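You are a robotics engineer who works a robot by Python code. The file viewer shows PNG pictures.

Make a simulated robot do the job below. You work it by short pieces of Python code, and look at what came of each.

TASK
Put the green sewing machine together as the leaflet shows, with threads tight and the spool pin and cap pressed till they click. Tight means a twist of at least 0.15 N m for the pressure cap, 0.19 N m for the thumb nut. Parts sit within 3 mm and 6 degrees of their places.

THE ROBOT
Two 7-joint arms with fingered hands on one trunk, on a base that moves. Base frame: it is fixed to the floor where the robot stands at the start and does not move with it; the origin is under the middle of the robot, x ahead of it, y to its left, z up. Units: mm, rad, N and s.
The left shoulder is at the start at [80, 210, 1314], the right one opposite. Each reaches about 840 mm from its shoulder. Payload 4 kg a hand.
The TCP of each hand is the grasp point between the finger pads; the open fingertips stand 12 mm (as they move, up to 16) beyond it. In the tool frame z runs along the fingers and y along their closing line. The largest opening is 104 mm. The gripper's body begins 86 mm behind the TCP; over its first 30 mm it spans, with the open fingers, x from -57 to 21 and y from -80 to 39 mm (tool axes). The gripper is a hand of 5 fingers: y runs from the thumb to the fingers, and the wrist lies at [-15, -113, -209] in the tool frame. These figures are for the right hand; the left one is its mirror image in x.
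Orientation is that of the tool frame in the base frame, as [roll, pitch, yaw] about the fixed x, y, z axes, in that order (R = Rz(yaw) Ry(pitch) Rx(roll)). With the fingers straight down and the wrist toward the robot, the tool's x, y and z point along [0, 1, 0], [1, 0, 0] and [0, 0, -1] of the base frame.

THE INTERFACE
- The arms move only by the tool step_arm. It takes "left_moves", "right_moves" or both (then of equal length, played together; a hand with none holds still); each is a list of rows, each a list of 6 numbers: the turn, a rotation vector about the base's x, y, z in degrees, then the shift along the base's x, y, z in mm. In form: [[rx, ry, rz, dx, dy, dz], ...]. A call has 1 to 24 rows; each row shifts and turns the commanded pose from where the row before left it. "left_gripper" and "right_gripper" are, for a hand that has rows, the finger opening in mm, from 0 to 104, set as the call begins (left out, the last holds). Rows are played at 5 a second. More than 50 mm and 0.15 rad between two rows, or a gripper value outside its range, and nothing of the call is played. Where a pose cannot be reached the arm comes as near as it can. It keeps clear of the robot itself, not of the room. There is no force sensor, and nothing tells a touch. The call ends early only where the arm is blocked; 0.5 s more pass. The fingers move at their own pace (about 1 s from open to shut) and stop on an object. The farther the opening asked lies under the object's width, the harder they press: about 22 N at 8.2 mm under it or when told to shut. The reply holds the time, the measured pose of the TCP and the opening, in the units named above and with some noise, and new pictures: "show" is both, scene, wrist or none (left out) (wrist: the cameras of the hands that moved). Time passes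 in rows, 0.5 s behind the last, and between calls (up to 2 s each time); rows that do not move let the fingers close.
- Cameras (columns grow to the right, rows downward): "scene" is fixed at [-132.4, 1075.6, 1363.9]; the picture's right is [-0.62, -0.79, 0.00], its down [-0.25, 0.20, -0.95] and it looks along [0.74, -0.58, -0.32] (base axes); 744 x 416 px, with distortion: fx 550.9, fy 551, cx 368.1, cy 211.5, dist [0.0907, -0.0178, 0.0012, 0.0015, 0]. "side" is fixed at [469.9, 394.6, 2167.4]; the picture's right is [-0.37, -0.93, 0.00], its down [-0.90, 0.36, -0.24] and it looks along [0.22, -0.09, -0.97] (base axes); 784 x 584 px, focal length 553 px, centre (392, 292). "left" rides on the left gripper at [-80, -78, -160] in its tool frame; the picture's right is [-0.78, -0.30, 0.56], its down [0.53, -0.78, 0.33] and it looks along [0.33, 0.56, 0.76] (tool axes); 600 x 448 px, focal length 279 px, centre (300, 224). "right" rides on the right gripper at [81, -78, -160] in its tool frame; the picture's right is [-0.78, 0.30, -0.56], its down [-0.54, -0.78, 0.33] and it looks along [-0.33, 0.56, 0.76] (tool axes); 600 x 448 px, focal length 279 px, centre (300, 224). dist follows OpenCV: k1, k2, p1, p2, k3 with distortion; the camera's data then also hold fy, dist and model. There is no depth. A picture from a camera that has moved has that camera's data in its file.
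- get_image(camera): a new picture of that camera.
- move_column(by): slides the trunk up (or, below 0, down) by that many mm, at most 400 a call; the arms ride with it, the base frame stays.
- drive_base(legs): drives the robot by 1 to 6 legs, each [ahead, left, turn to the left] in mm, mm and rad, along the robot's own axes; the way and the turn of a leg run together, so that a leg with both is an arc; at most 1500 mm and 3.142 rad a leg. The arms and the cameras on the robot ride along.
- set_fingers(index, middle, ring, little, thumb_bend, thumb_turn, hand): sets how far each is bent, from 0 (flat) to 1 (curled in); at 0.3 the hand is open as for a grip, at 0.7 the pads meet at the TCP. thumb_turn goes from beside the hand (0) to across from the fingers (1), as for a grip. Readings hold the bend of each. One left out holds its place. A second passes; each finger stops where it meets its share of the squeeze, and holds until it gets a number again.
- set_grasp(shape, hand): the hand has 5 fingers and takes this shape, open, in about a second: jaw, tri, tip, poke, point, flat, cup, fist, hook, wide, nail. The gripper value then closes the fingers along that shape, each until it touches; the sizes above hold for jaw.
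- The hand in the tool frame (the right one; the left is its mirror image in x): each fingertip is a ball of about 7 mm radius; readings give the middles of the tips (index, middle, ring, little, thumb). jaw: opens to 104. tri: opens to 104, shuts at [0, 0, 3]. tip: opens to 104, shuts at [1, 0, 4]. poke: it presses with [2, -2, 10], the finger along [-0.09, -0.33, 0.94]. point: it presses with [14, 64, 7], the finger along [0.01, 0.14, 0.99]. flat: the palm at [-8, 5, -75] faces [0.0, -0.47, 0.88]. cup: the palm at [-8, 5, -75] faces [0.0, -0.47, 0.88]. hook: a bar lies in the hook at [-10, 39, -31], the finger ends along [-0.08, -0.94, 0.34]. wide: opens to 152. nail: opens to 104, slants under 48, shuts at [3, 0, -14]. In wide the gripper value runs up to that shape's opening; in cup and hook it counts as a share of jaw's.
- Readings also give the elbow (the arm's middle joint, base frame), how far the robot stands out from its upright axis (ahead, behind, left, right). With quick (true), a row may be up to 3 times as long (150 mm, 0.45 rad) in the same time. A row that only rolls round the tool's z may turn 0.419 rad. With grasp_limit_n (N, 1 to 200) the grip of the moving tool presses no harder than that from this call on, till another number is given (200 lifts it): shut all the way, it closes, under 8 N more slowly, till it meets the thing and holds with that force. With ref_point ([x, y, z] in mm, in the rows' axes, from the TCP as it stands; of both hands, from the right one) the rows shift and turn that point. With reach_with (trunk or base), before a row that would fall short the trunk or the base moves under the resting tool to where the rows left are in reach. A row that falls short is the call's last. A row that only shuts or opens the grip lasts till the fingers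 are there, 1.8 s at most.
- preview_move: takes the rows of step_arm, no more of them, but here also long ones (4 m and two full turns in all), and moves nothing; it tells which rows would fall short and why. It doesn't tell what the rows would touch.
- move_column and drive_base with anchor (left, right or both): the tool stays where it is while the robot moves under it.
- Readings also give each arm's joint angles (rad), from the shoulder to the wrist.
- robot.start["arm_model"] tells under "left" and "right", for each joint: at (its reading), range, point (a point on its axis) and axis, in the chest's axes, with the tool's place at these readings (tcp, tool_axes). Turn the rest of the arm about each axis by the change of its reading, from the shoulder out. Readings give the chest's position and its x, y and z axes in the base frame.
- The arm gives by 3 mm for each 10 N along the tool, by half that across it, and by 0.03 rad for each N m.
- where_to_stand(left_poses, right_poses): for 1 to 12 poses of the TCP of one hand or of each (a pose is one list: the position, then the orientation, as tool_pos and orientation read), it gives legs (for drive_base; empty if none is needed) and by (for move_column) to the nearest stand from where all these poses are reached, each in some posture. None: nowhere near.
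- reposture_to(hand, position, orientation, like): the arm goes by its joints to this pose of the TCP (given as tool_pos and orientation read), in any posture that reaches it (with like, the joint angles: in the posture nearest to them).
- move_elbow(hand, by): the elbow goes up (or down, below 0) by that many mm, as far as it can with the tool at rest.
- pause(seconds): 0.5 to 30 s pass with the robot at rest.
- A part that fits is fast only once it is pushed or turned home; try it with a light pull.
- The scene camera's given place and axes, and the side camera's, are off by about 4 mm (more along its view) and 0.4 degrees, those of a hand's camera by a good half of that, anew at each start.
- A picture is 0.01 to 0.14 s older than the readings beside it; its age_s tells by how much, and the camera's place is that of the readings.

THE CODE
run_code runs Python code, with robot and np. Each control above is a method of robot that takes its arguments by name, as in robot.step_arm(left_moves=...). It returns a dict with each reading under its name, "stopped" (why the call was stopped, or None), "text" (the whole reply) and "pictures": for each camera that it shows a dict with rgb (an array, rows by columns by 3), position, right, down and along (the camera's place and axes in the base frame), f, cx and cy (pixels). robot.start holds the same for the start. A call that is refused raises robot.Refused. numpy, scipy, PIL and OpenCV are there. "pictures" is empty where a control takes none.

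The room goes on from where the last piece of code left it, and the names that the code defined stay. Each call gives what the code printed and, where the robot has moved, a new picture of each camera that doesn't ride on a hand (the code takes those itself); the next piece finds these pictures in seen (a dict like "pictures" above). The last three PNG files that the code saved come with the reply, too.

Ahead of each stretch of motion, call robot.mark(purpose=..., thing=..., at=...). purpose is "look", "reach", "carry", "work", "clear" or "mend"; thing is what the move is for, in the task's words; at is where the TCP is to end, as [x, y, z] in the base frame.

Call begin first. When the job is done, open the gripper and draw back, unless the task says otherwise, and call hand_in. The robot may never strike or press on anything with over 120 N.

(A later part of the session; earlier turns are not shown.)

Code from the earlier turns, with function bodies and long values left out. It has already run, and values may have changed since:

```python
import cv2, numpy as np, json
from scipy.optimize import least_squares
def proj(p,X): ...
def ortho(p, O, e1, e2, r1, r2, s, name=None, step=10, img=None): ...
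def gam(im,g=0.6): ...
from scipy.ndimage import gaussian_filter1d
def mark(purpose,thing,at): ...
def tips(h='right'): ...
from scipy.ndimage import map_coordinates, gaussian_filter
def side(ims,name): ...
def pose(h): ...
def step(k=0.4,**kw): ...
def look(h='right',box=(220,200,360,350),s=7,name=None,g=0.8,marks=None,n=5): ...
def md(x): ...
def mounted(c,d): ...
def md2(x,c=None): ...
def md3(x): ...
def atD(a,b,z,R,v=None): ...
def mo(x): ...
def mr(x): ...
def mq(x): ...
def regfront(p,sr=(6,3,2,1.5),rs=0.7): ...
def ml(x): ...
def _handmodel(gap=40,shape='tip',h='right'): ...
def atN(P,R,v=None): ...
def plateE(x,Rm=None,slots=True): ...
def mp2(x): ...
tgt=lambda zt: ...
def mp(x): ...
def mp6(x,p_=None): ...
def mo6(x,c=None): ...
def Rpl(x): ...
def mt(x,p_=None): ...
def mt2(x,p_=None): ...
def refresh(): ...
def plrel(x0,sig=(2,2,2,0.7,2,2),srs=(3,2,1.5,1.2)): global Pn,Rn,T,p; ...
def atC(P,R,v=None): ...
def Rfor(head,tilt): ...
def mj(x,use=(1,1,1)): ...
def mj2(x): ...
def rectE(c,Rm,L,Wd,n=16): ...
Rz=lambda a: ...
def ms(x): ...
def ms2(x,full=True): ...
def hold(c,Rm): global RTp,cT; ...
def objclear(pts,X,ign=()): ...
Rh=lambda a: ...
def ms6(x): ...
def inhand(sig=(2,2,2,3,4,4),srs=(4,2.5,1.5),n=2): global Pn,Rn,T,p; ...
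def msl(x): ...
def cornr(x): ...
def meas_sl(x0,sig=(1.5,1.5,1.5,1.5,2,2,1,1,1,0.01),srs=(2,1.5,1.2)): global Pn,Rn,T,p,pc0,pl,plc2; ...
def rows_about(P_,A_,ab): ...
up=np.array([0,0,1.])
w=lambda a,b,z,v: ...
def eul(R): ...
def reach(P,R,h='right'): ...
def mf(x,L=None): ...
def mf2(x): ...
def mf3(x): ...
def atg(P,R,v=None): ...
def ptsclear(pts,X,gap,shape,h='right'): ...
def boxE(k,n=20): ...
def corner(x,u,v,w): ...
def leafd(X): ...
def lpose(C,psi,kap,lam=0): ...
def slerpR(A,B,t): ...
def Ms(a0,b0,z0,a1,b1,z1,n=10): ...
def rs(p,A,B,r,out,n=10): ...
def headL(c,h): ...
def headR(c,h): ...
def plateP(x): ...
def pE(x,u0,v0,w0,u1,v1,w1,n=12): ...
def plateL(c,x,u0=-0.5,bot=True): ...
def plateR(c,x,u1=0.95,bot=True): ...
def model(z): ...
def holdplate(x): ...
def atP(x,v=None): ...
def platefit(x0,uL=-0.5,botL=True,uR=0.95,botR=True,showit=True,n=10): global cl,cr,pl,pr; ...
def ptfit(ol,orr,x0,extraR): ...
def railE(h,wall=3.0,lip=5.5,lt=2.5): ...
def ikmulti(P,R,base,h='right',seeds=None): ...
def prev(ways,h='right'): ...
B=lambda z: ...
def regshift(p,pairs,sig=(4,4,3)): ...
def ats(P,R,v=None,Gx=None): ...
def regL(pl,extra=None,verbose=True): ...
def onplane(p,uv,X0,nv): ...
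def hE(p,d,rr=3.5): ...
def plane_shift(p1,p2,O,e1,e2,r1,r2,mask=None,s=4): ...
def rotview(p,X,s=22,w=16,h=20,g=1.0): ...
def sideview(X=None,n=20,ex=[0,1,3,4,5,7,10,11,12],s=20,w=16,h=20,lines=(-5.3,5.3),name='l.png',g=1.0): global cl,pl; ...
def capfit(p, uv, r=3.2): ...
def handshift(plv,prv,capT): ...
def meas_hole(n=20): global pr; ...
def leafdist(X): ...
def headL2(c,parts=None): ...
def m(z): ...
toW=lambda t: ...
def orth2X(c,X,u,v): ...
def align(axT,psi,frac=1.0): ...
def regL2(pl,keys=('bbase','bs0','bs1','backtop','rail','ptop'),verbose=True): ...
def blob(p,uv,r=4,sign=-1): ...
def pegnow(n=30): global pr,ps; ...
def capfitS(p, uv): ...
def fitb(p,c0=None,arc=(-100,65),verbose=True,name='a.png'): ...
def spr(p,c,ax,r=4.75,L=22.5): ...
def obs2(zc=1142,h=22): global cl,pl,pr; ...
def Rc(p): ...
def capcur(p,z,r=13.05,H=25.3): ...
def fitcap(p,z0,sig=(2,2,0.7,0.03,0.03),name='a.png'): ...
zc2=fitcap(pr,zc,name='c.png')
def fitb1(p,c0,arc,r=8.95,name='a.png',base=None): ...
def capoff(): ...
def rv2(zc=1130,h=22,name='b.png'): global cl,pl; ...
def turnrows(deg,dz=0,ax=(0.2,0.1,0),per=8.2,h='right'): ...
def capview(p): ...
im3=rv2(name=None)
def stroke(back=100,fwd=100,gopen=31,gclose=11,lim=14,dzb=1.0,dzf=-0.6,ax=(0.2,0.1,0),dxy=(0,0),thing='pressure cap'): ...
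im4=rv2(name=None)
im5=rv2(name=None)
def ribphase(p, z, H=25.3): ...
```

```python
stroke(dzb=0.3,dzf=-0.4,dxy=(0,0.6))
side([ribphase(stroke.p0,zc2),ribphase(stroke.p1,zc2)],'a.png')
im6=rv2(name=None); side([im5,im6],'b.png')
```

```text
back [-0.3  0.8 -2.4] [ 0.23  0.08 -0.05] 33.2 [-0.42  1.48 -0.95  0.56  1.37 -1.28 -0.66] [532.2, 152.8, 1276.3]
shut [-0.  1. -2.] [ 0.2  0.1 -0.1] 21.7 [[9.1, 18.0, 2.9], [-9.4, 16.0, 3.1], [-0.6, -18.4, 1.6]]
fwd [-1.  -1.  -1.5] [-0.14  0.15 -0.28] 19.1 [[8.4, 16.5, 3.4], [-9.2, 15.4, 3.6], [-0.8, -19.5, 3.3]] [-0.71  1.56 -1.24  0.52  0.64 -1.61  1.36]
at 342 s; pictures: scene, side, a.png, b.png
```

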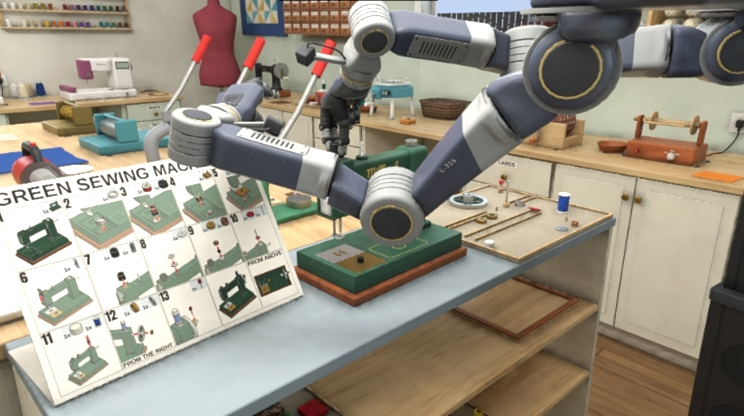

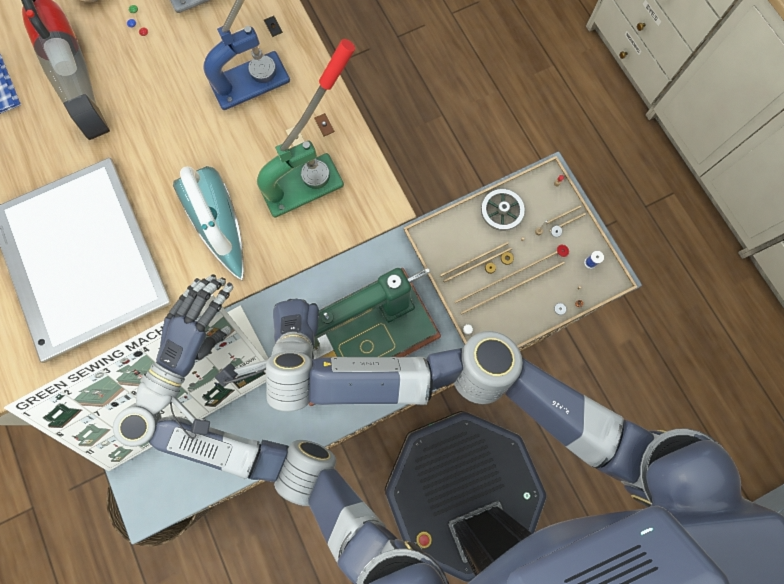

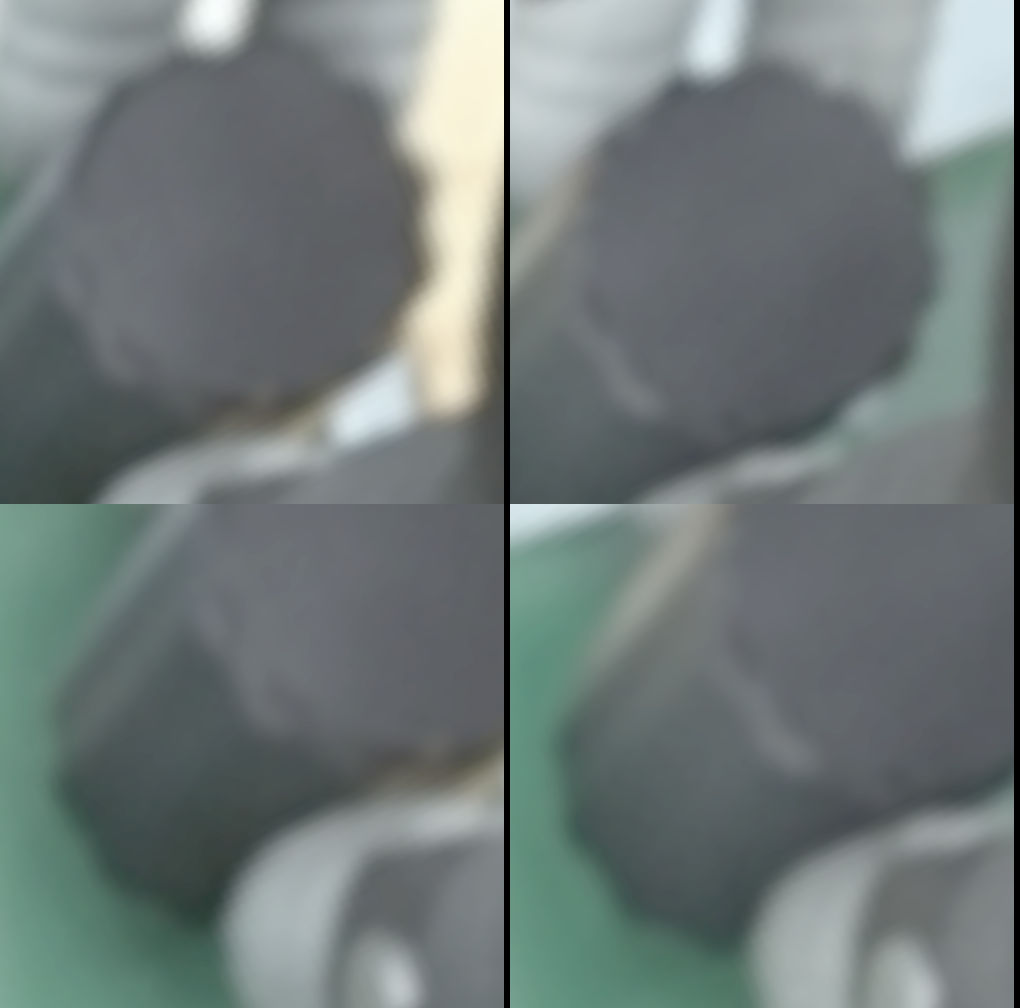

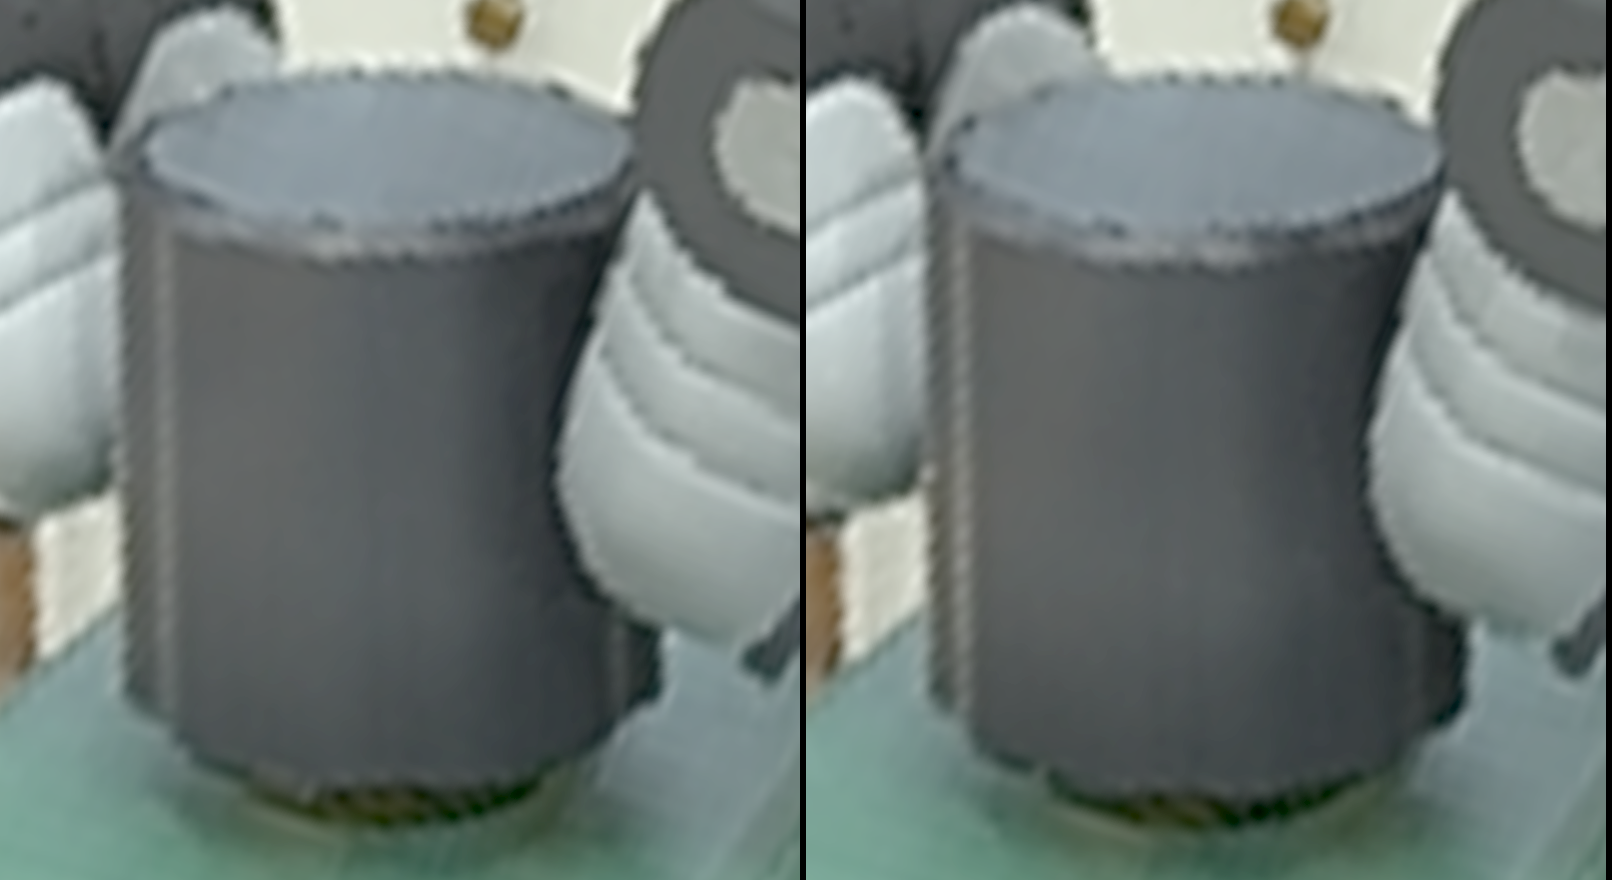

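```python
IM=[im6]
def sview():
    IM.append(rv2(name=None)); side(IM[-2:],'b.png'); side([ribphase(stroke.p0,zc2),ribphase(stroke.p1,zc2)],'a.png')
stroke(back=103,fwd=105,dzb=0.2,dzf=-0.4,dxy=(0.3,0.3)); sview()
```

```text
back [-0.3  0.9 -1.3] [-0.22  0.16 -0.15] 31.1 [-0.45  1.5  -0.93  0.49  1.4  -1.31 -0.75] [531.2, 158.4, 1280.7]
shut [-0.3  0.4 -1.4] [-0.23  0.24 -0.15] 20.4 [[8.6, 18.2, 4.2], [-8.0, 18.0, 3.0], [-1.3, -18.2, 2.3]]
fwd [-0.4  0.  -1.1] [ 0.39 -0.11 -0.19] 20.4 [[8.8, 15.8, 4.1], [-8.6, 16.2, 3.2], [-2.1, -19.2, 3.3]] [-0.72  1.57 -1.26  0.5   0.65 -1.61  1.4 ]
at 350 s; pictures: scene, side, b.png, a.png
```

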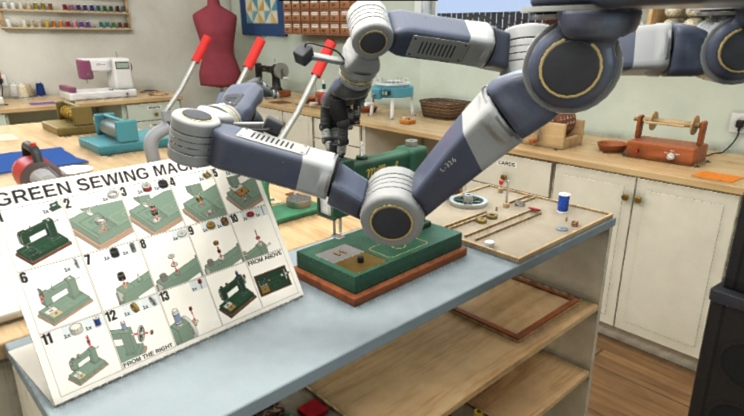

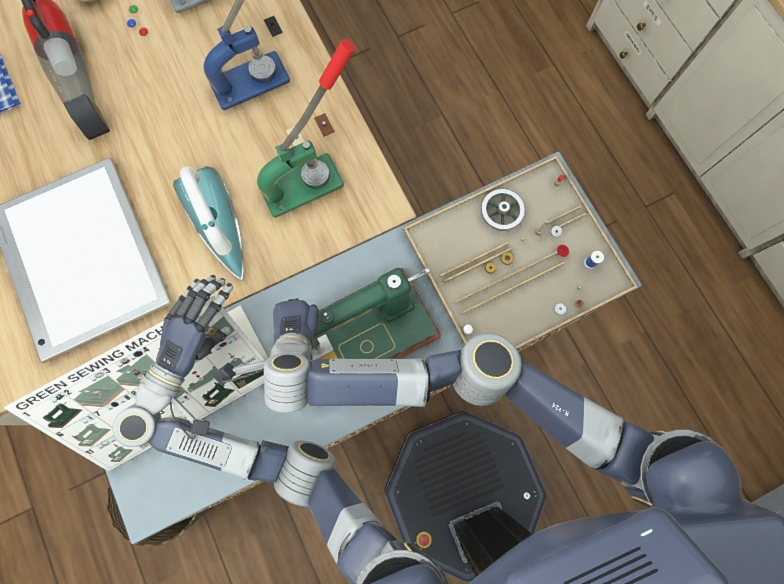

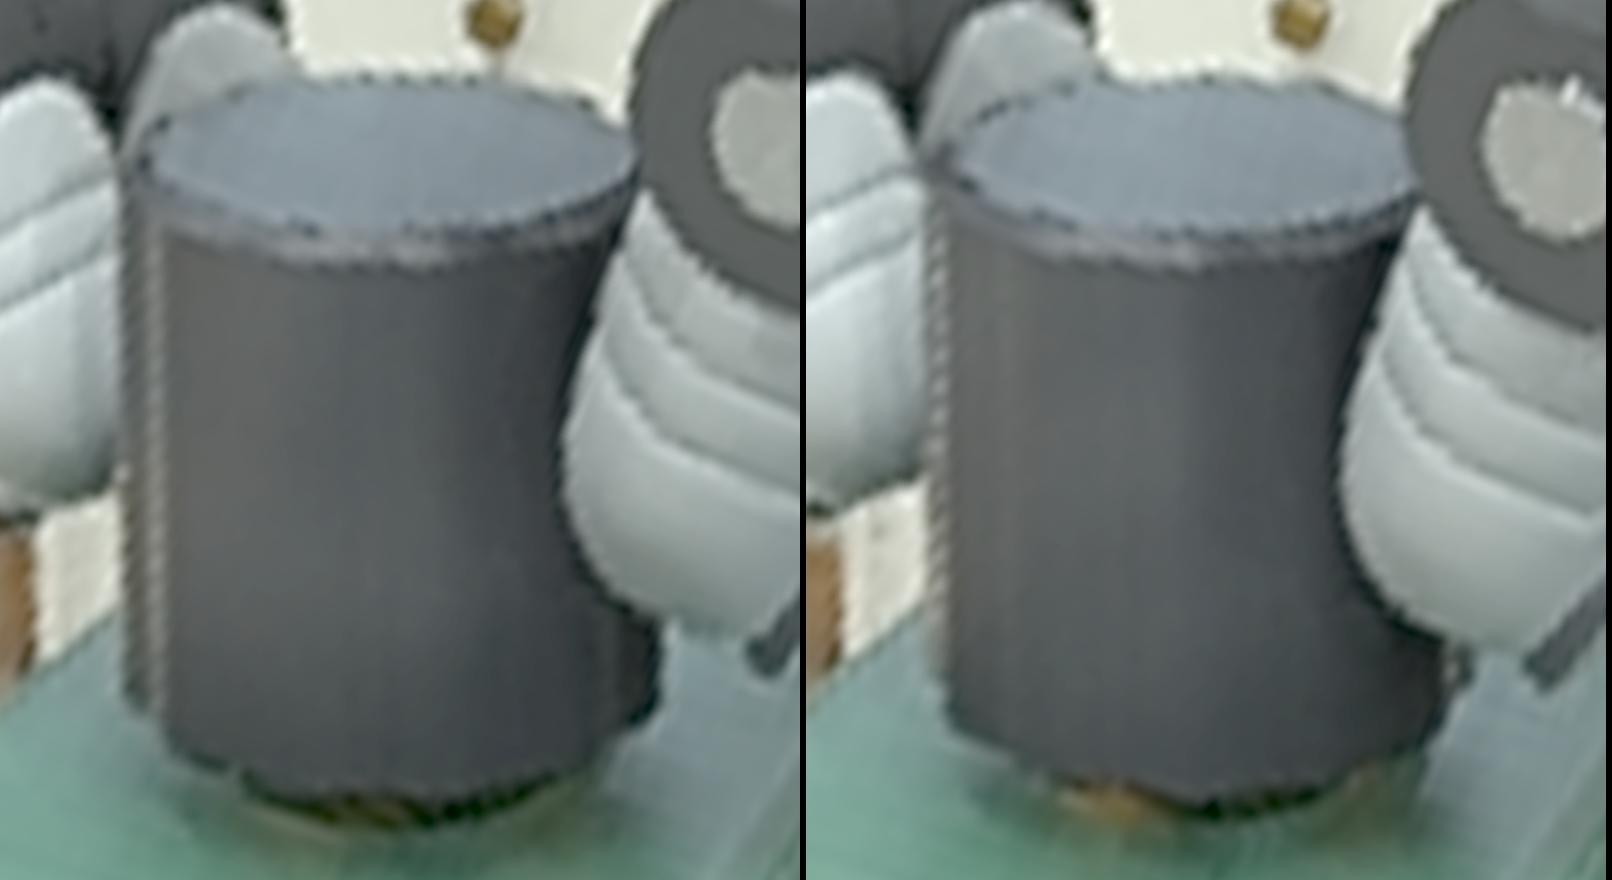

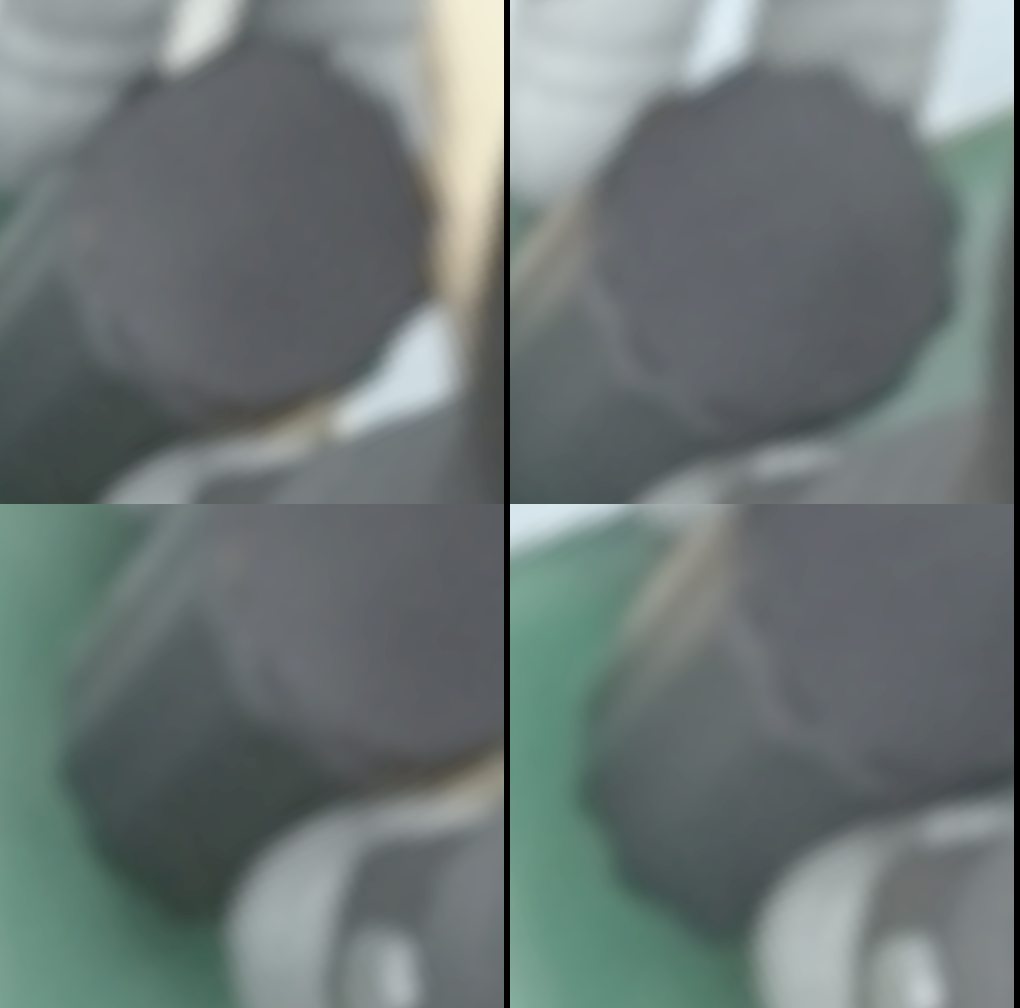

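```python
stroke(back=105,fwd=105,dzb=0.0,dzf=-0.3,dxy=(0.2,0.2)); sview()
```

```text
back [-0.4 -0.1 -0.9] [0.12 0.12 0.12] 30.5 [-0.44  1.49 -0.93  0.5   1.4  -1.3  -0.75] [528.2, 156.7, 1279.9]
shut [-0.3  0.1 -1. ] [ 0.15  0.18 -0.  ] 19.8 [[8.3, 17.4, 3.4], [-9.4, 16.0, 3.9], [0.1, -19.3, 2.4]]
fwd [-0.5 -0.4 -1.3] [-0.1  -0.09 -0.39] 17.9 [[8.2, 14.8, 4.4], [-9.1, 14.1, 2.6], [0.0, -19.7, 3.7]] [-0.73  1.57 -1.28  0.48  0.66 -1.61  1.4 ]
at 358 s; pictures: scene, side, b.png, a.png
```

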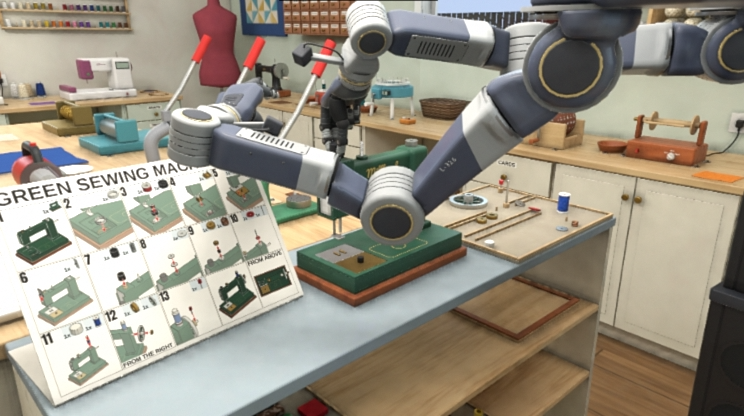

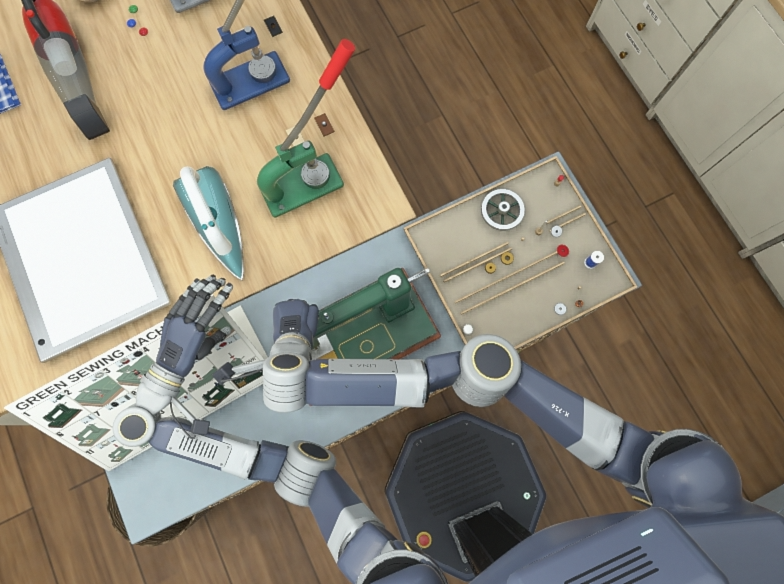

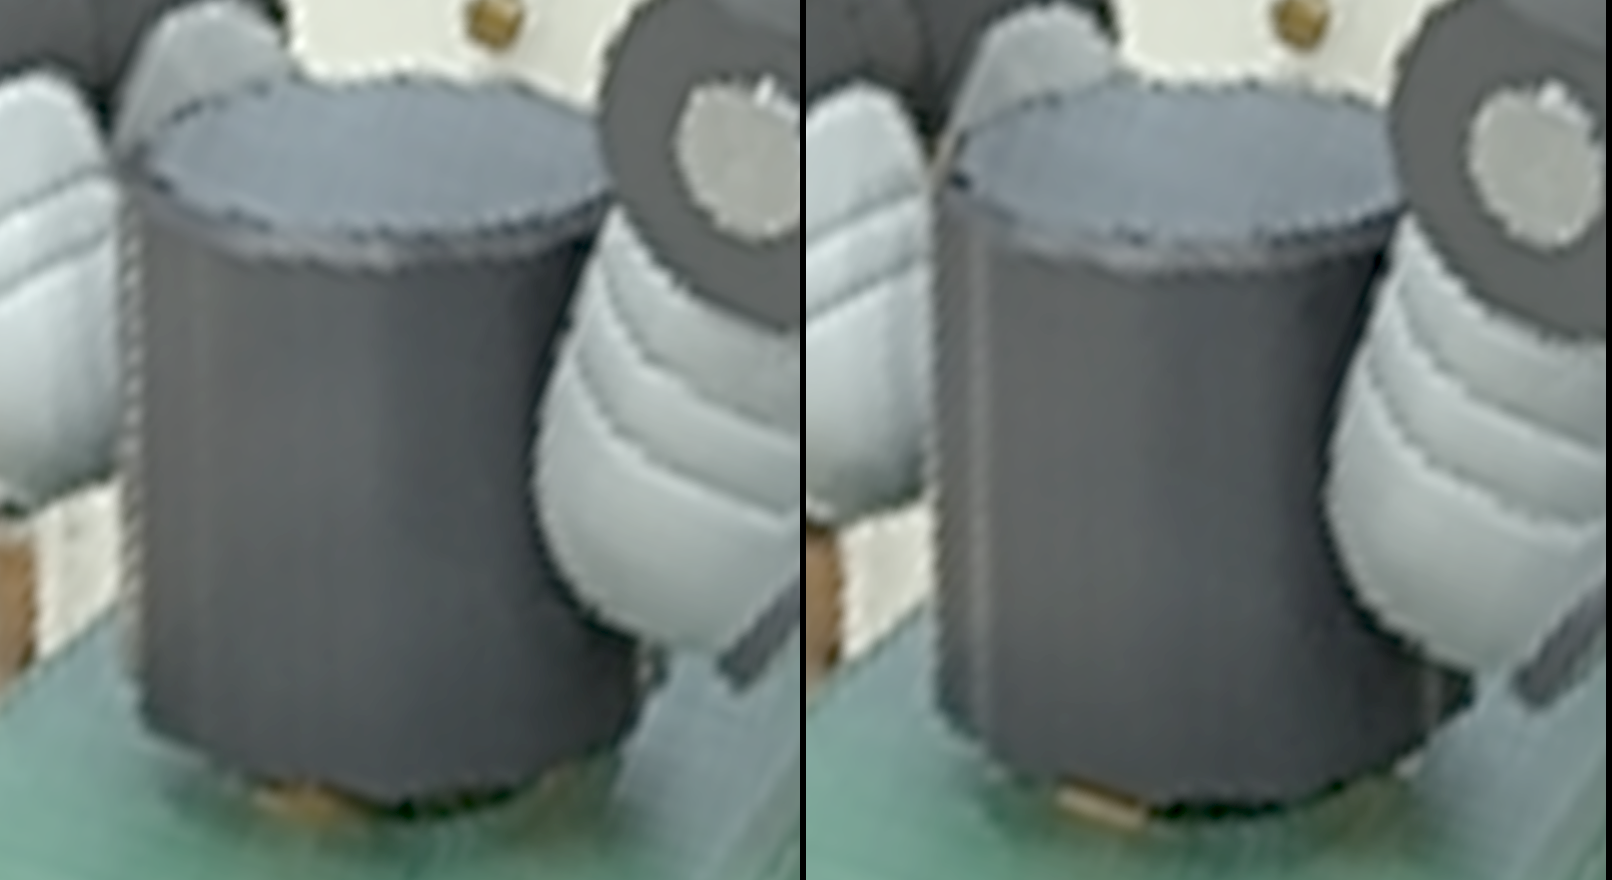

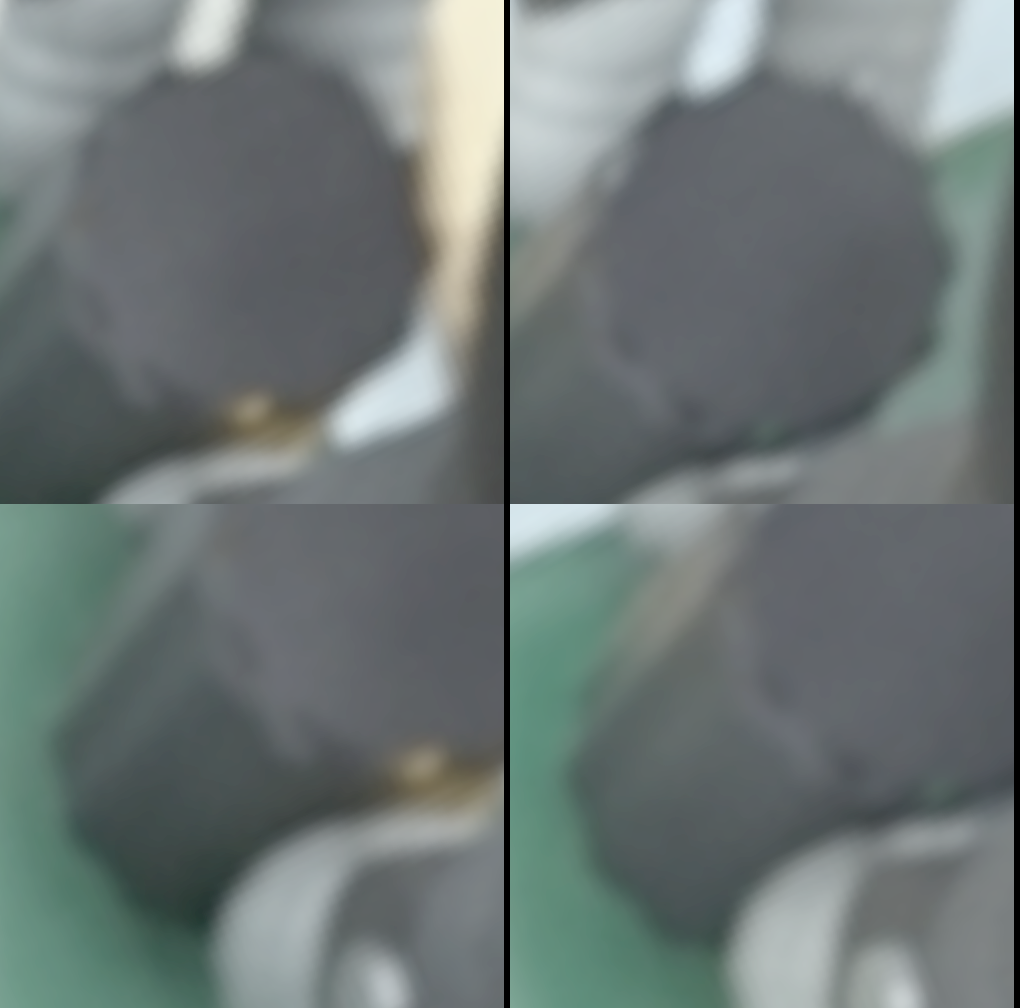

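```python
def caph(im):
    g=im.astype(float).mean(2)
    a=g[40:130,340:470].mean(1); d=-np.gradient(gaussian_filter1d(a,3)); i=d.argmax(); w_=np.clip(d-0.5*d.max(),0,None); top=(w_*np.arange(len(d))).sum()/w_.sum()+40
    a=g[190:300,300:460].mean(1); d=-np.gradient(gaussian_filter1d(a,6)); w_=np.clip(d-0.4*d.max(),0,None); fr=(w_*np.arange(len(d))).sum()/w_.sum()+190
    k=g[0:70,450:540]; w_=np.clip(170-k,0,None); ref=(w_*np.arange(70)[:,None]).sum()/w_.sum()
    return round((top-ref)/20,2),round((fr-ref)/20,2)
def ribs(p,zt=-3.0):
    # phase of the 12 ribs on the cap's free top edge, in the tool frame
    P_,R_=p['tool']; c=np.array([2.0,1.0]); out=[]
    for (zz,a0,a1) in ((zt,135,235),(zt+24.3,-35,65)):
        an=np.radians(np.arange(a0,a1,2.)); rr=np.arange(9.5,17,0.1)
        X=P_+(np.stack([c[0]+rr[None]*np.cos(an)[:,None],c[1]+rr[None]*np.sin(an)[:,None],np.full((len(an),len(rr)),zz)],-1))@R_.T
        uv=proj(p,X.reshape(-1,3))-0.5; g=np.stack([map_coordinates(p['f32'][...,k],[uv[:,1],uv[:,0]],order=3) for k in range(3)],-1).reshape(len(an),len(rr),3)
        d=np.gradient(gaussian_filter1d(g[...,1],3,axis=1),axis=1); w_=np.clip(d-0.5*d.max(1,keepdims=True),0,None); r_=(w_*rr).sum(1)/(w_.sum(1)+1e-9)
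        A=np.c_[np.ones(len(an)),np.cos(an),np.sin(an),np.cos(12*an),np.sin(12*an)]
        x=least_squares(lambda x:A@x-r_,[13,0,0,0,0],loss='soft_l1',f_scale=0.1).x
        out.append((round(np.degrees(np.arctan2(x[4],x[3]))/12%30,1),round(np.hypot(x[3],x[4]),2),x[:3].round(1).tolist()))
    return out
print([caph(i) for i in (im3,im4,im5,*IM)]); print(ribs(stroke.p0),ribs(stroke.p1))
stroke(back=105,fwd=105,dzb=0.0,dzf=-0.3,dxy=(0,0)); sview()
print(caph(IM[-1]),ribs(stroke.p0),ribs(stroke.p1))
```

```text
[(np.float64(1.47), np.float64(9.94)), (np.float64(1.31), np.float64(10.28)), (np.float64(2.14), np.float64(11.43)), (np.float64(2.35), np.float64(11.69)), (np.float64(2.49), np.float64(11.01)), (np.float64(2.73), np.float64(12.03))]
[(np.float64(0.2), np.float64(0.27), [13.8, 0.3, 1.8]), (np.float64(6.2), np.float64(0.25), [11.1, 2.8, -0.1])] [(np.float64(28.5), np.float64(0.36), [14.2, 0.4, 0.0]), (np.float64(27.3), np.float64(0.47), [9.6, 4.2, -1.6])]
back [-0.1 -1.  -0.9] [0.27 0.31 0.18] 29.2 [-0.44  1.49 -0.94  0.5   1.41 -1.3  -0.76] [530.2, 154.7, 1281.3]
shut [-0.2 -0.4 -1.9] [0.22 0.31 0.18] 20.5 [[9.6, 18.8, 4.4], [-8.9, 16.6, 3.2], [-0.8, -16.3, 3.2]]
fwd [-0.5 -1.2 -0.4] [ 0.13 -0.2  -0.49] 18.7 [[8.9, 15.6, 3.9], [-9.7, 14.6, 3.2], [-1.4, -19.3, 2.6]] [-0.73  1.58 -1.3   0.48  0.69 -1.61  1.4 ]
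(np.float64(3.33), np.float64(12.7)) [(np.float64(5.0), np.float64(0.41), [13.5, 0.3, 2.2]), (np.float64(22.1), np.float64(0.22), [12.2, 1.8, 1.2])] [(np.float64(6.6), np.float64(0.28), [14.3, 1.3, 0.5]), (np.float64(7.4), np.float64(0.21), [12.5, 1.7, -1.1])]
at 367 s; pictures: scene, side, b.png, a.png
```

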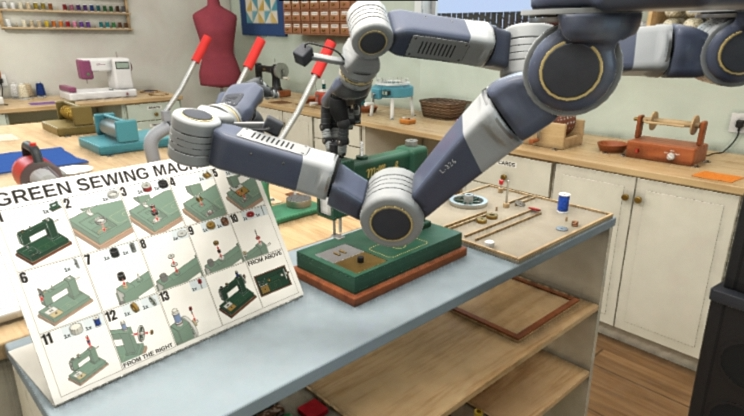

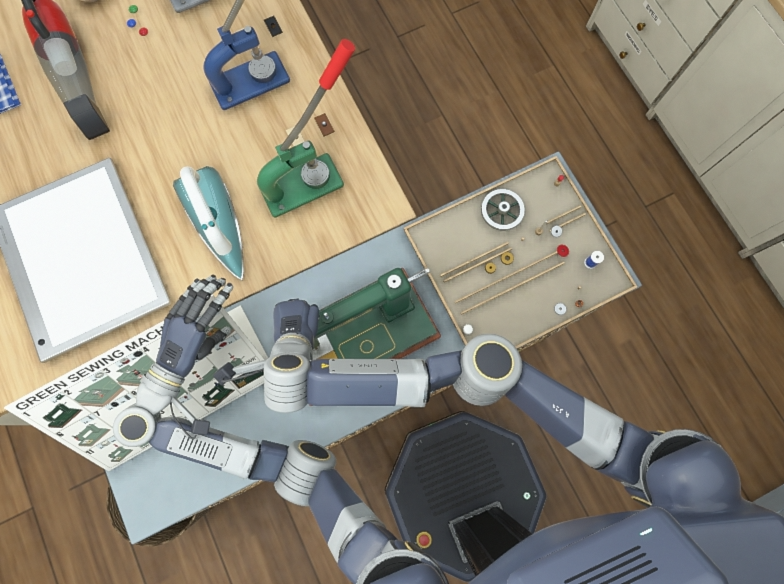

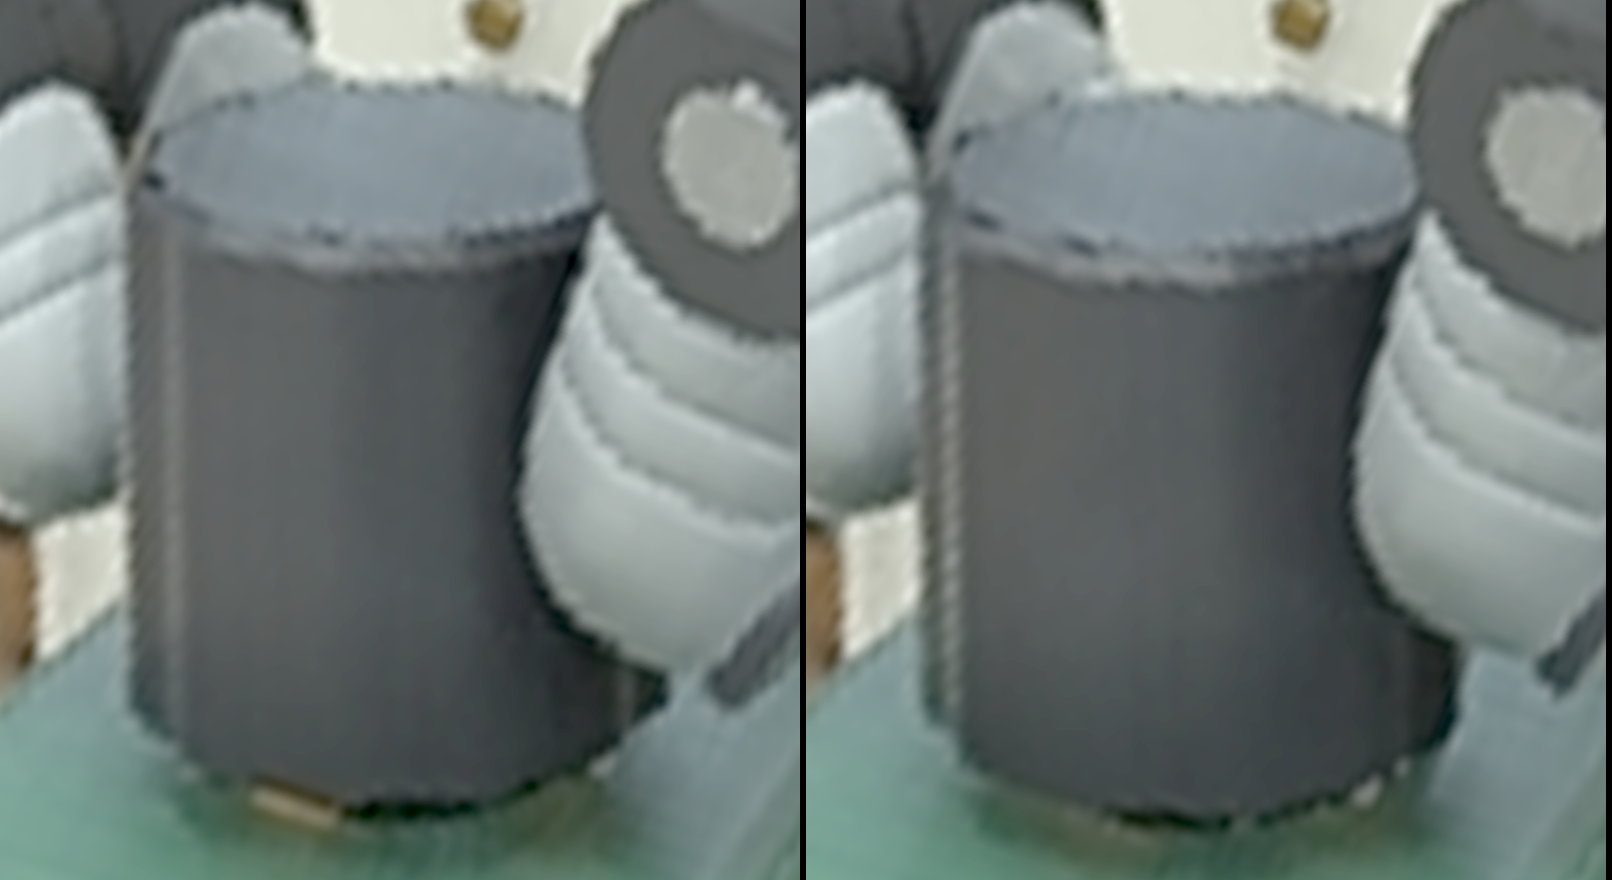

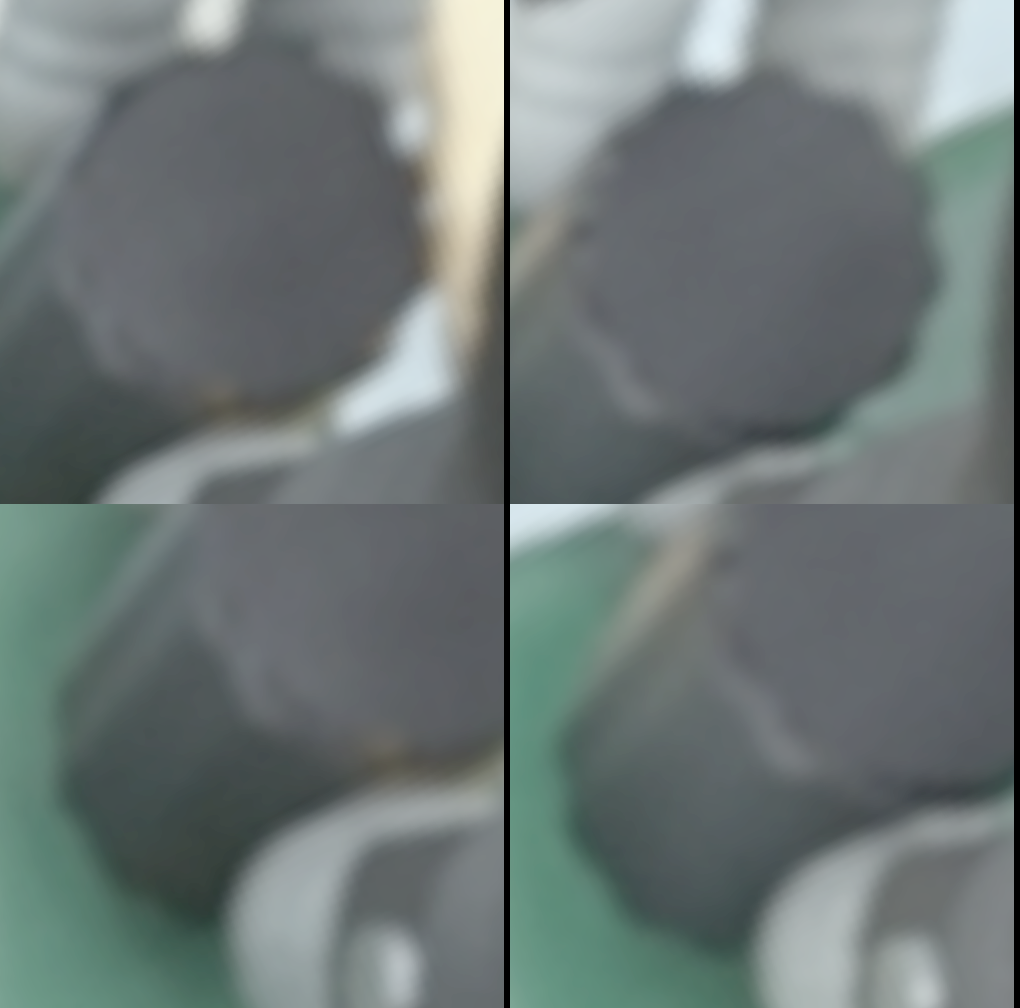

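```python
stroke(back=105,fwd=105,dzb=-0.2,dzf=-0.3,dxy=(0.2,0.5)); sview()
print(caph(IM[-1]),ribs(stroke.p0)[0],ribs(stroke.p1)[0])
```

```text
back [ 0.1 -1.2  0.1] [ 0.24  0.24 -0.23] 30.7 [-0.44  1.5  -0.95  0.5   1.41 -1.3  -0.74] [532.4, 155.4, 1281.1]
shut [-0.2 -1.1 -0.5] [0.17 0.41 0.15] 18.2 [[9.1, 16.7, 5.5], [-9.3, 15.9, 4.2], [-0.5, -17.8, 2.5]]
fwd [-1.8  0.2 -0.5] [ 0.19  0.04 -0.1 ] 17.8 [[8.8, 16.6, 3.1], [-10.0, 14.4, 2.4], [-1.3, -18.6, 3.3]] [-0.73  1.58 -1.31  0.49  0.7  -1.6   1.4 ]
(np.float64(3.38), np.float64(12.43)) (np.float64(19.2), np.float64(0.31), [12.9, 0.1, 1.4]) (np.float64(21.2), np.float64(0.32), [15.2, 1.4, 0.8])
at 375 s; pictures: scene, side, b.png, a.png
```

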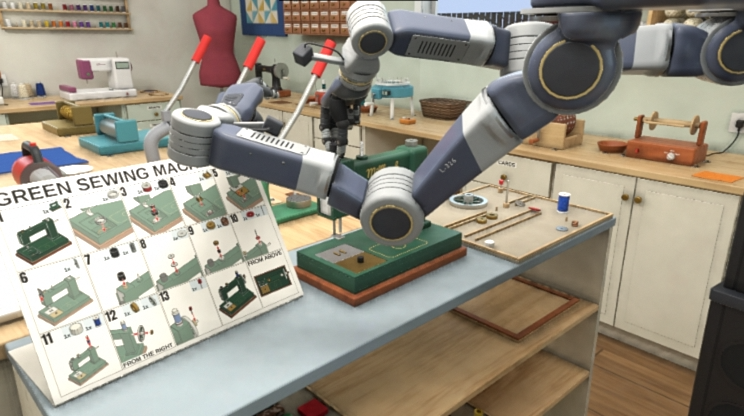

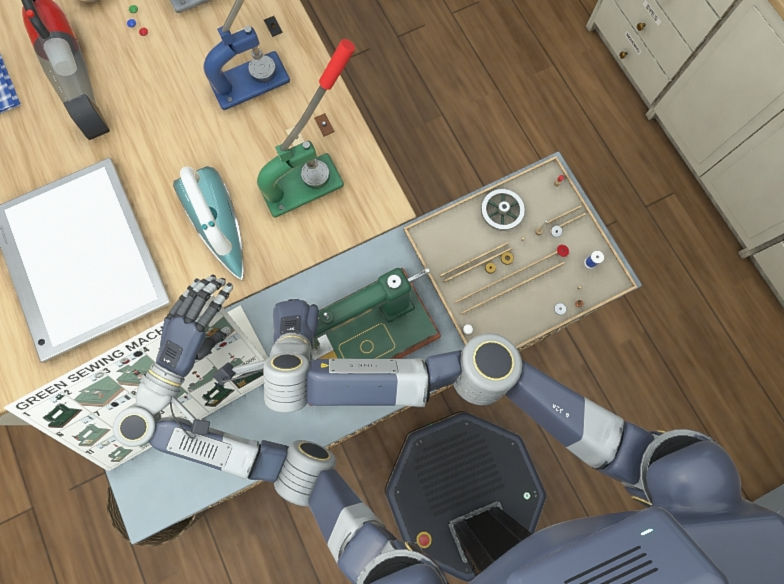

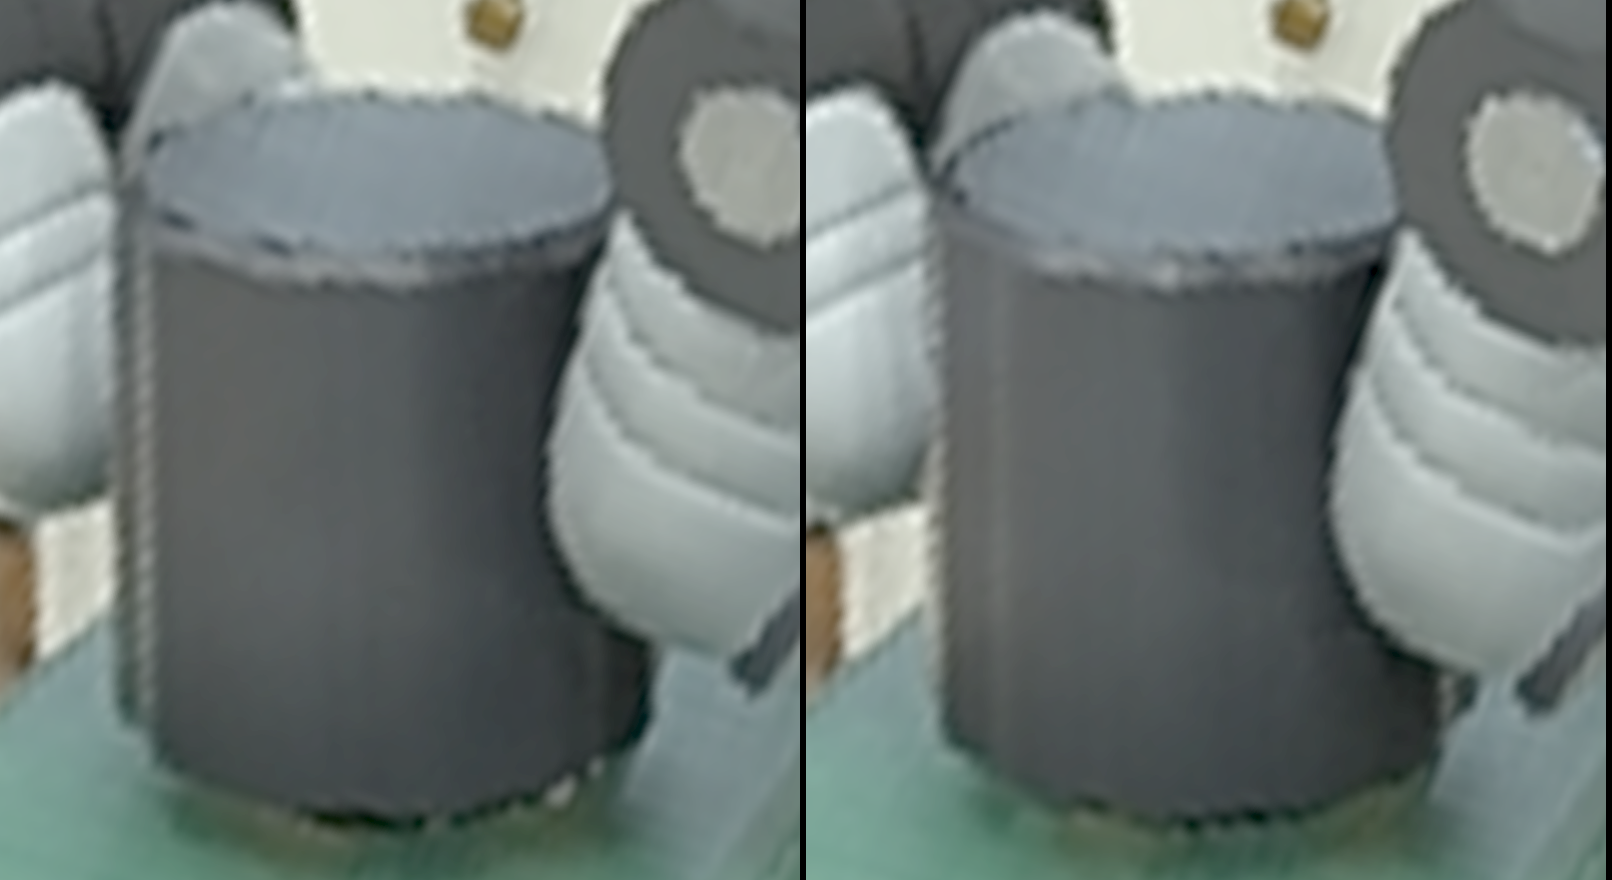

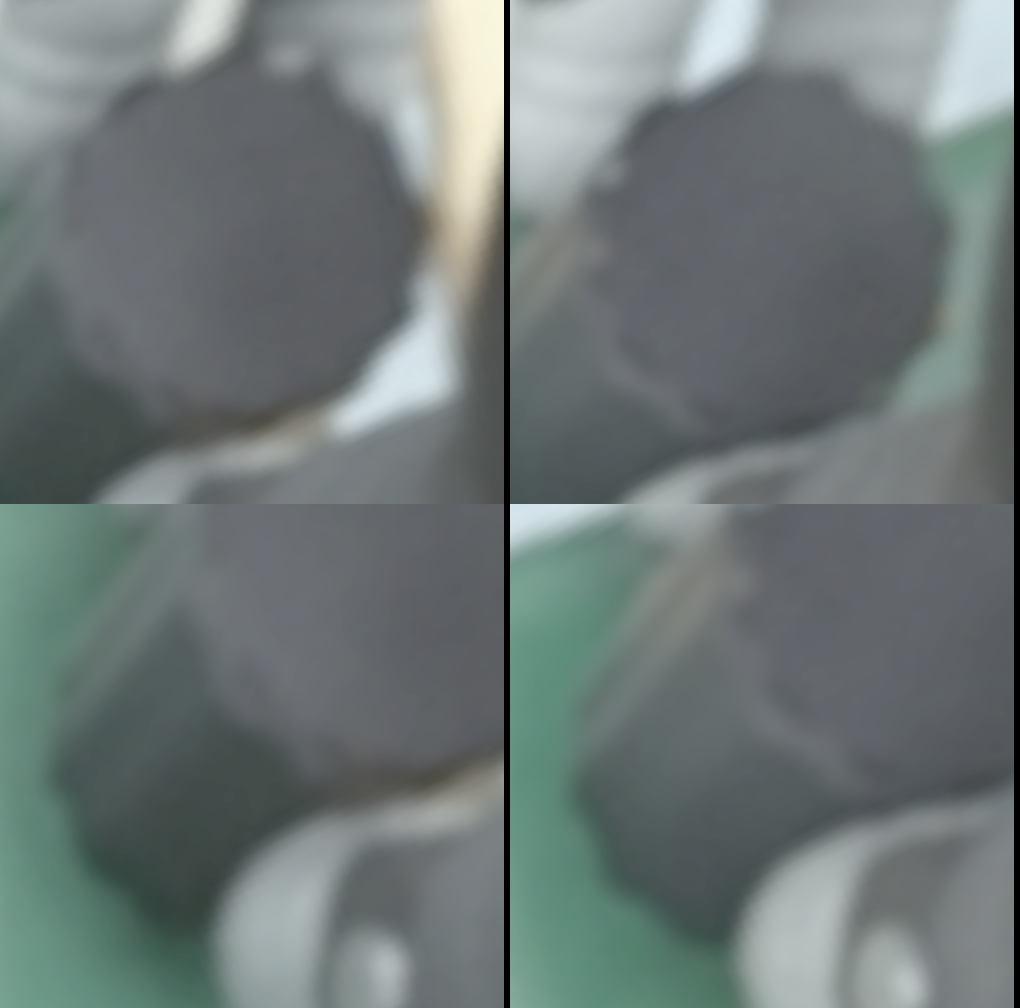

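```python
stroke(back=105,fwd=105,dzb=-0.2,dzf=-0.3,dxy=(0.3,0.2)); sview()
print(caph(IM[-1]),ribs(stroke.p0)[0],ribs(stroke.p1)[0])
```

```text
back [-0.3  0.2 -0.1] [0.15 0.03 0.27] 31.5 [-0.44  1.51 -0.96  0.48  1.43 -1.3  -0.76] [534.7, 155.7, 1282.5]
shut [0.1 0.3 0.1] [0.19 0.05 0.14] 17.5 [[9.0, 16.7, 4.9], [-8.8, 14.6, 4.2], [-0.8, -18.0, 3.0]]
fwd [-2.2 -1.9 -0.7] [ 0.17  0.1  -0.15] 18.4 [[9.6, 16.0, 4.1], [-8.6, 13.8, 2.7], [-2.2, -19.3, 2.5]] [-0.73  1.58 -1.31  0.48  0.7  -1.6   1.4 ]
(np.float64(4.05), np.float64(12.01)) (np.float64(1.7), np.float64(0.2), [13.5, 0.5, 2.2]) (np.float64(7.7), np.float64(0.29), [14.1, 1.8, 0.6])
at 385 s; pictures: scene, side, b.png, a.png
```

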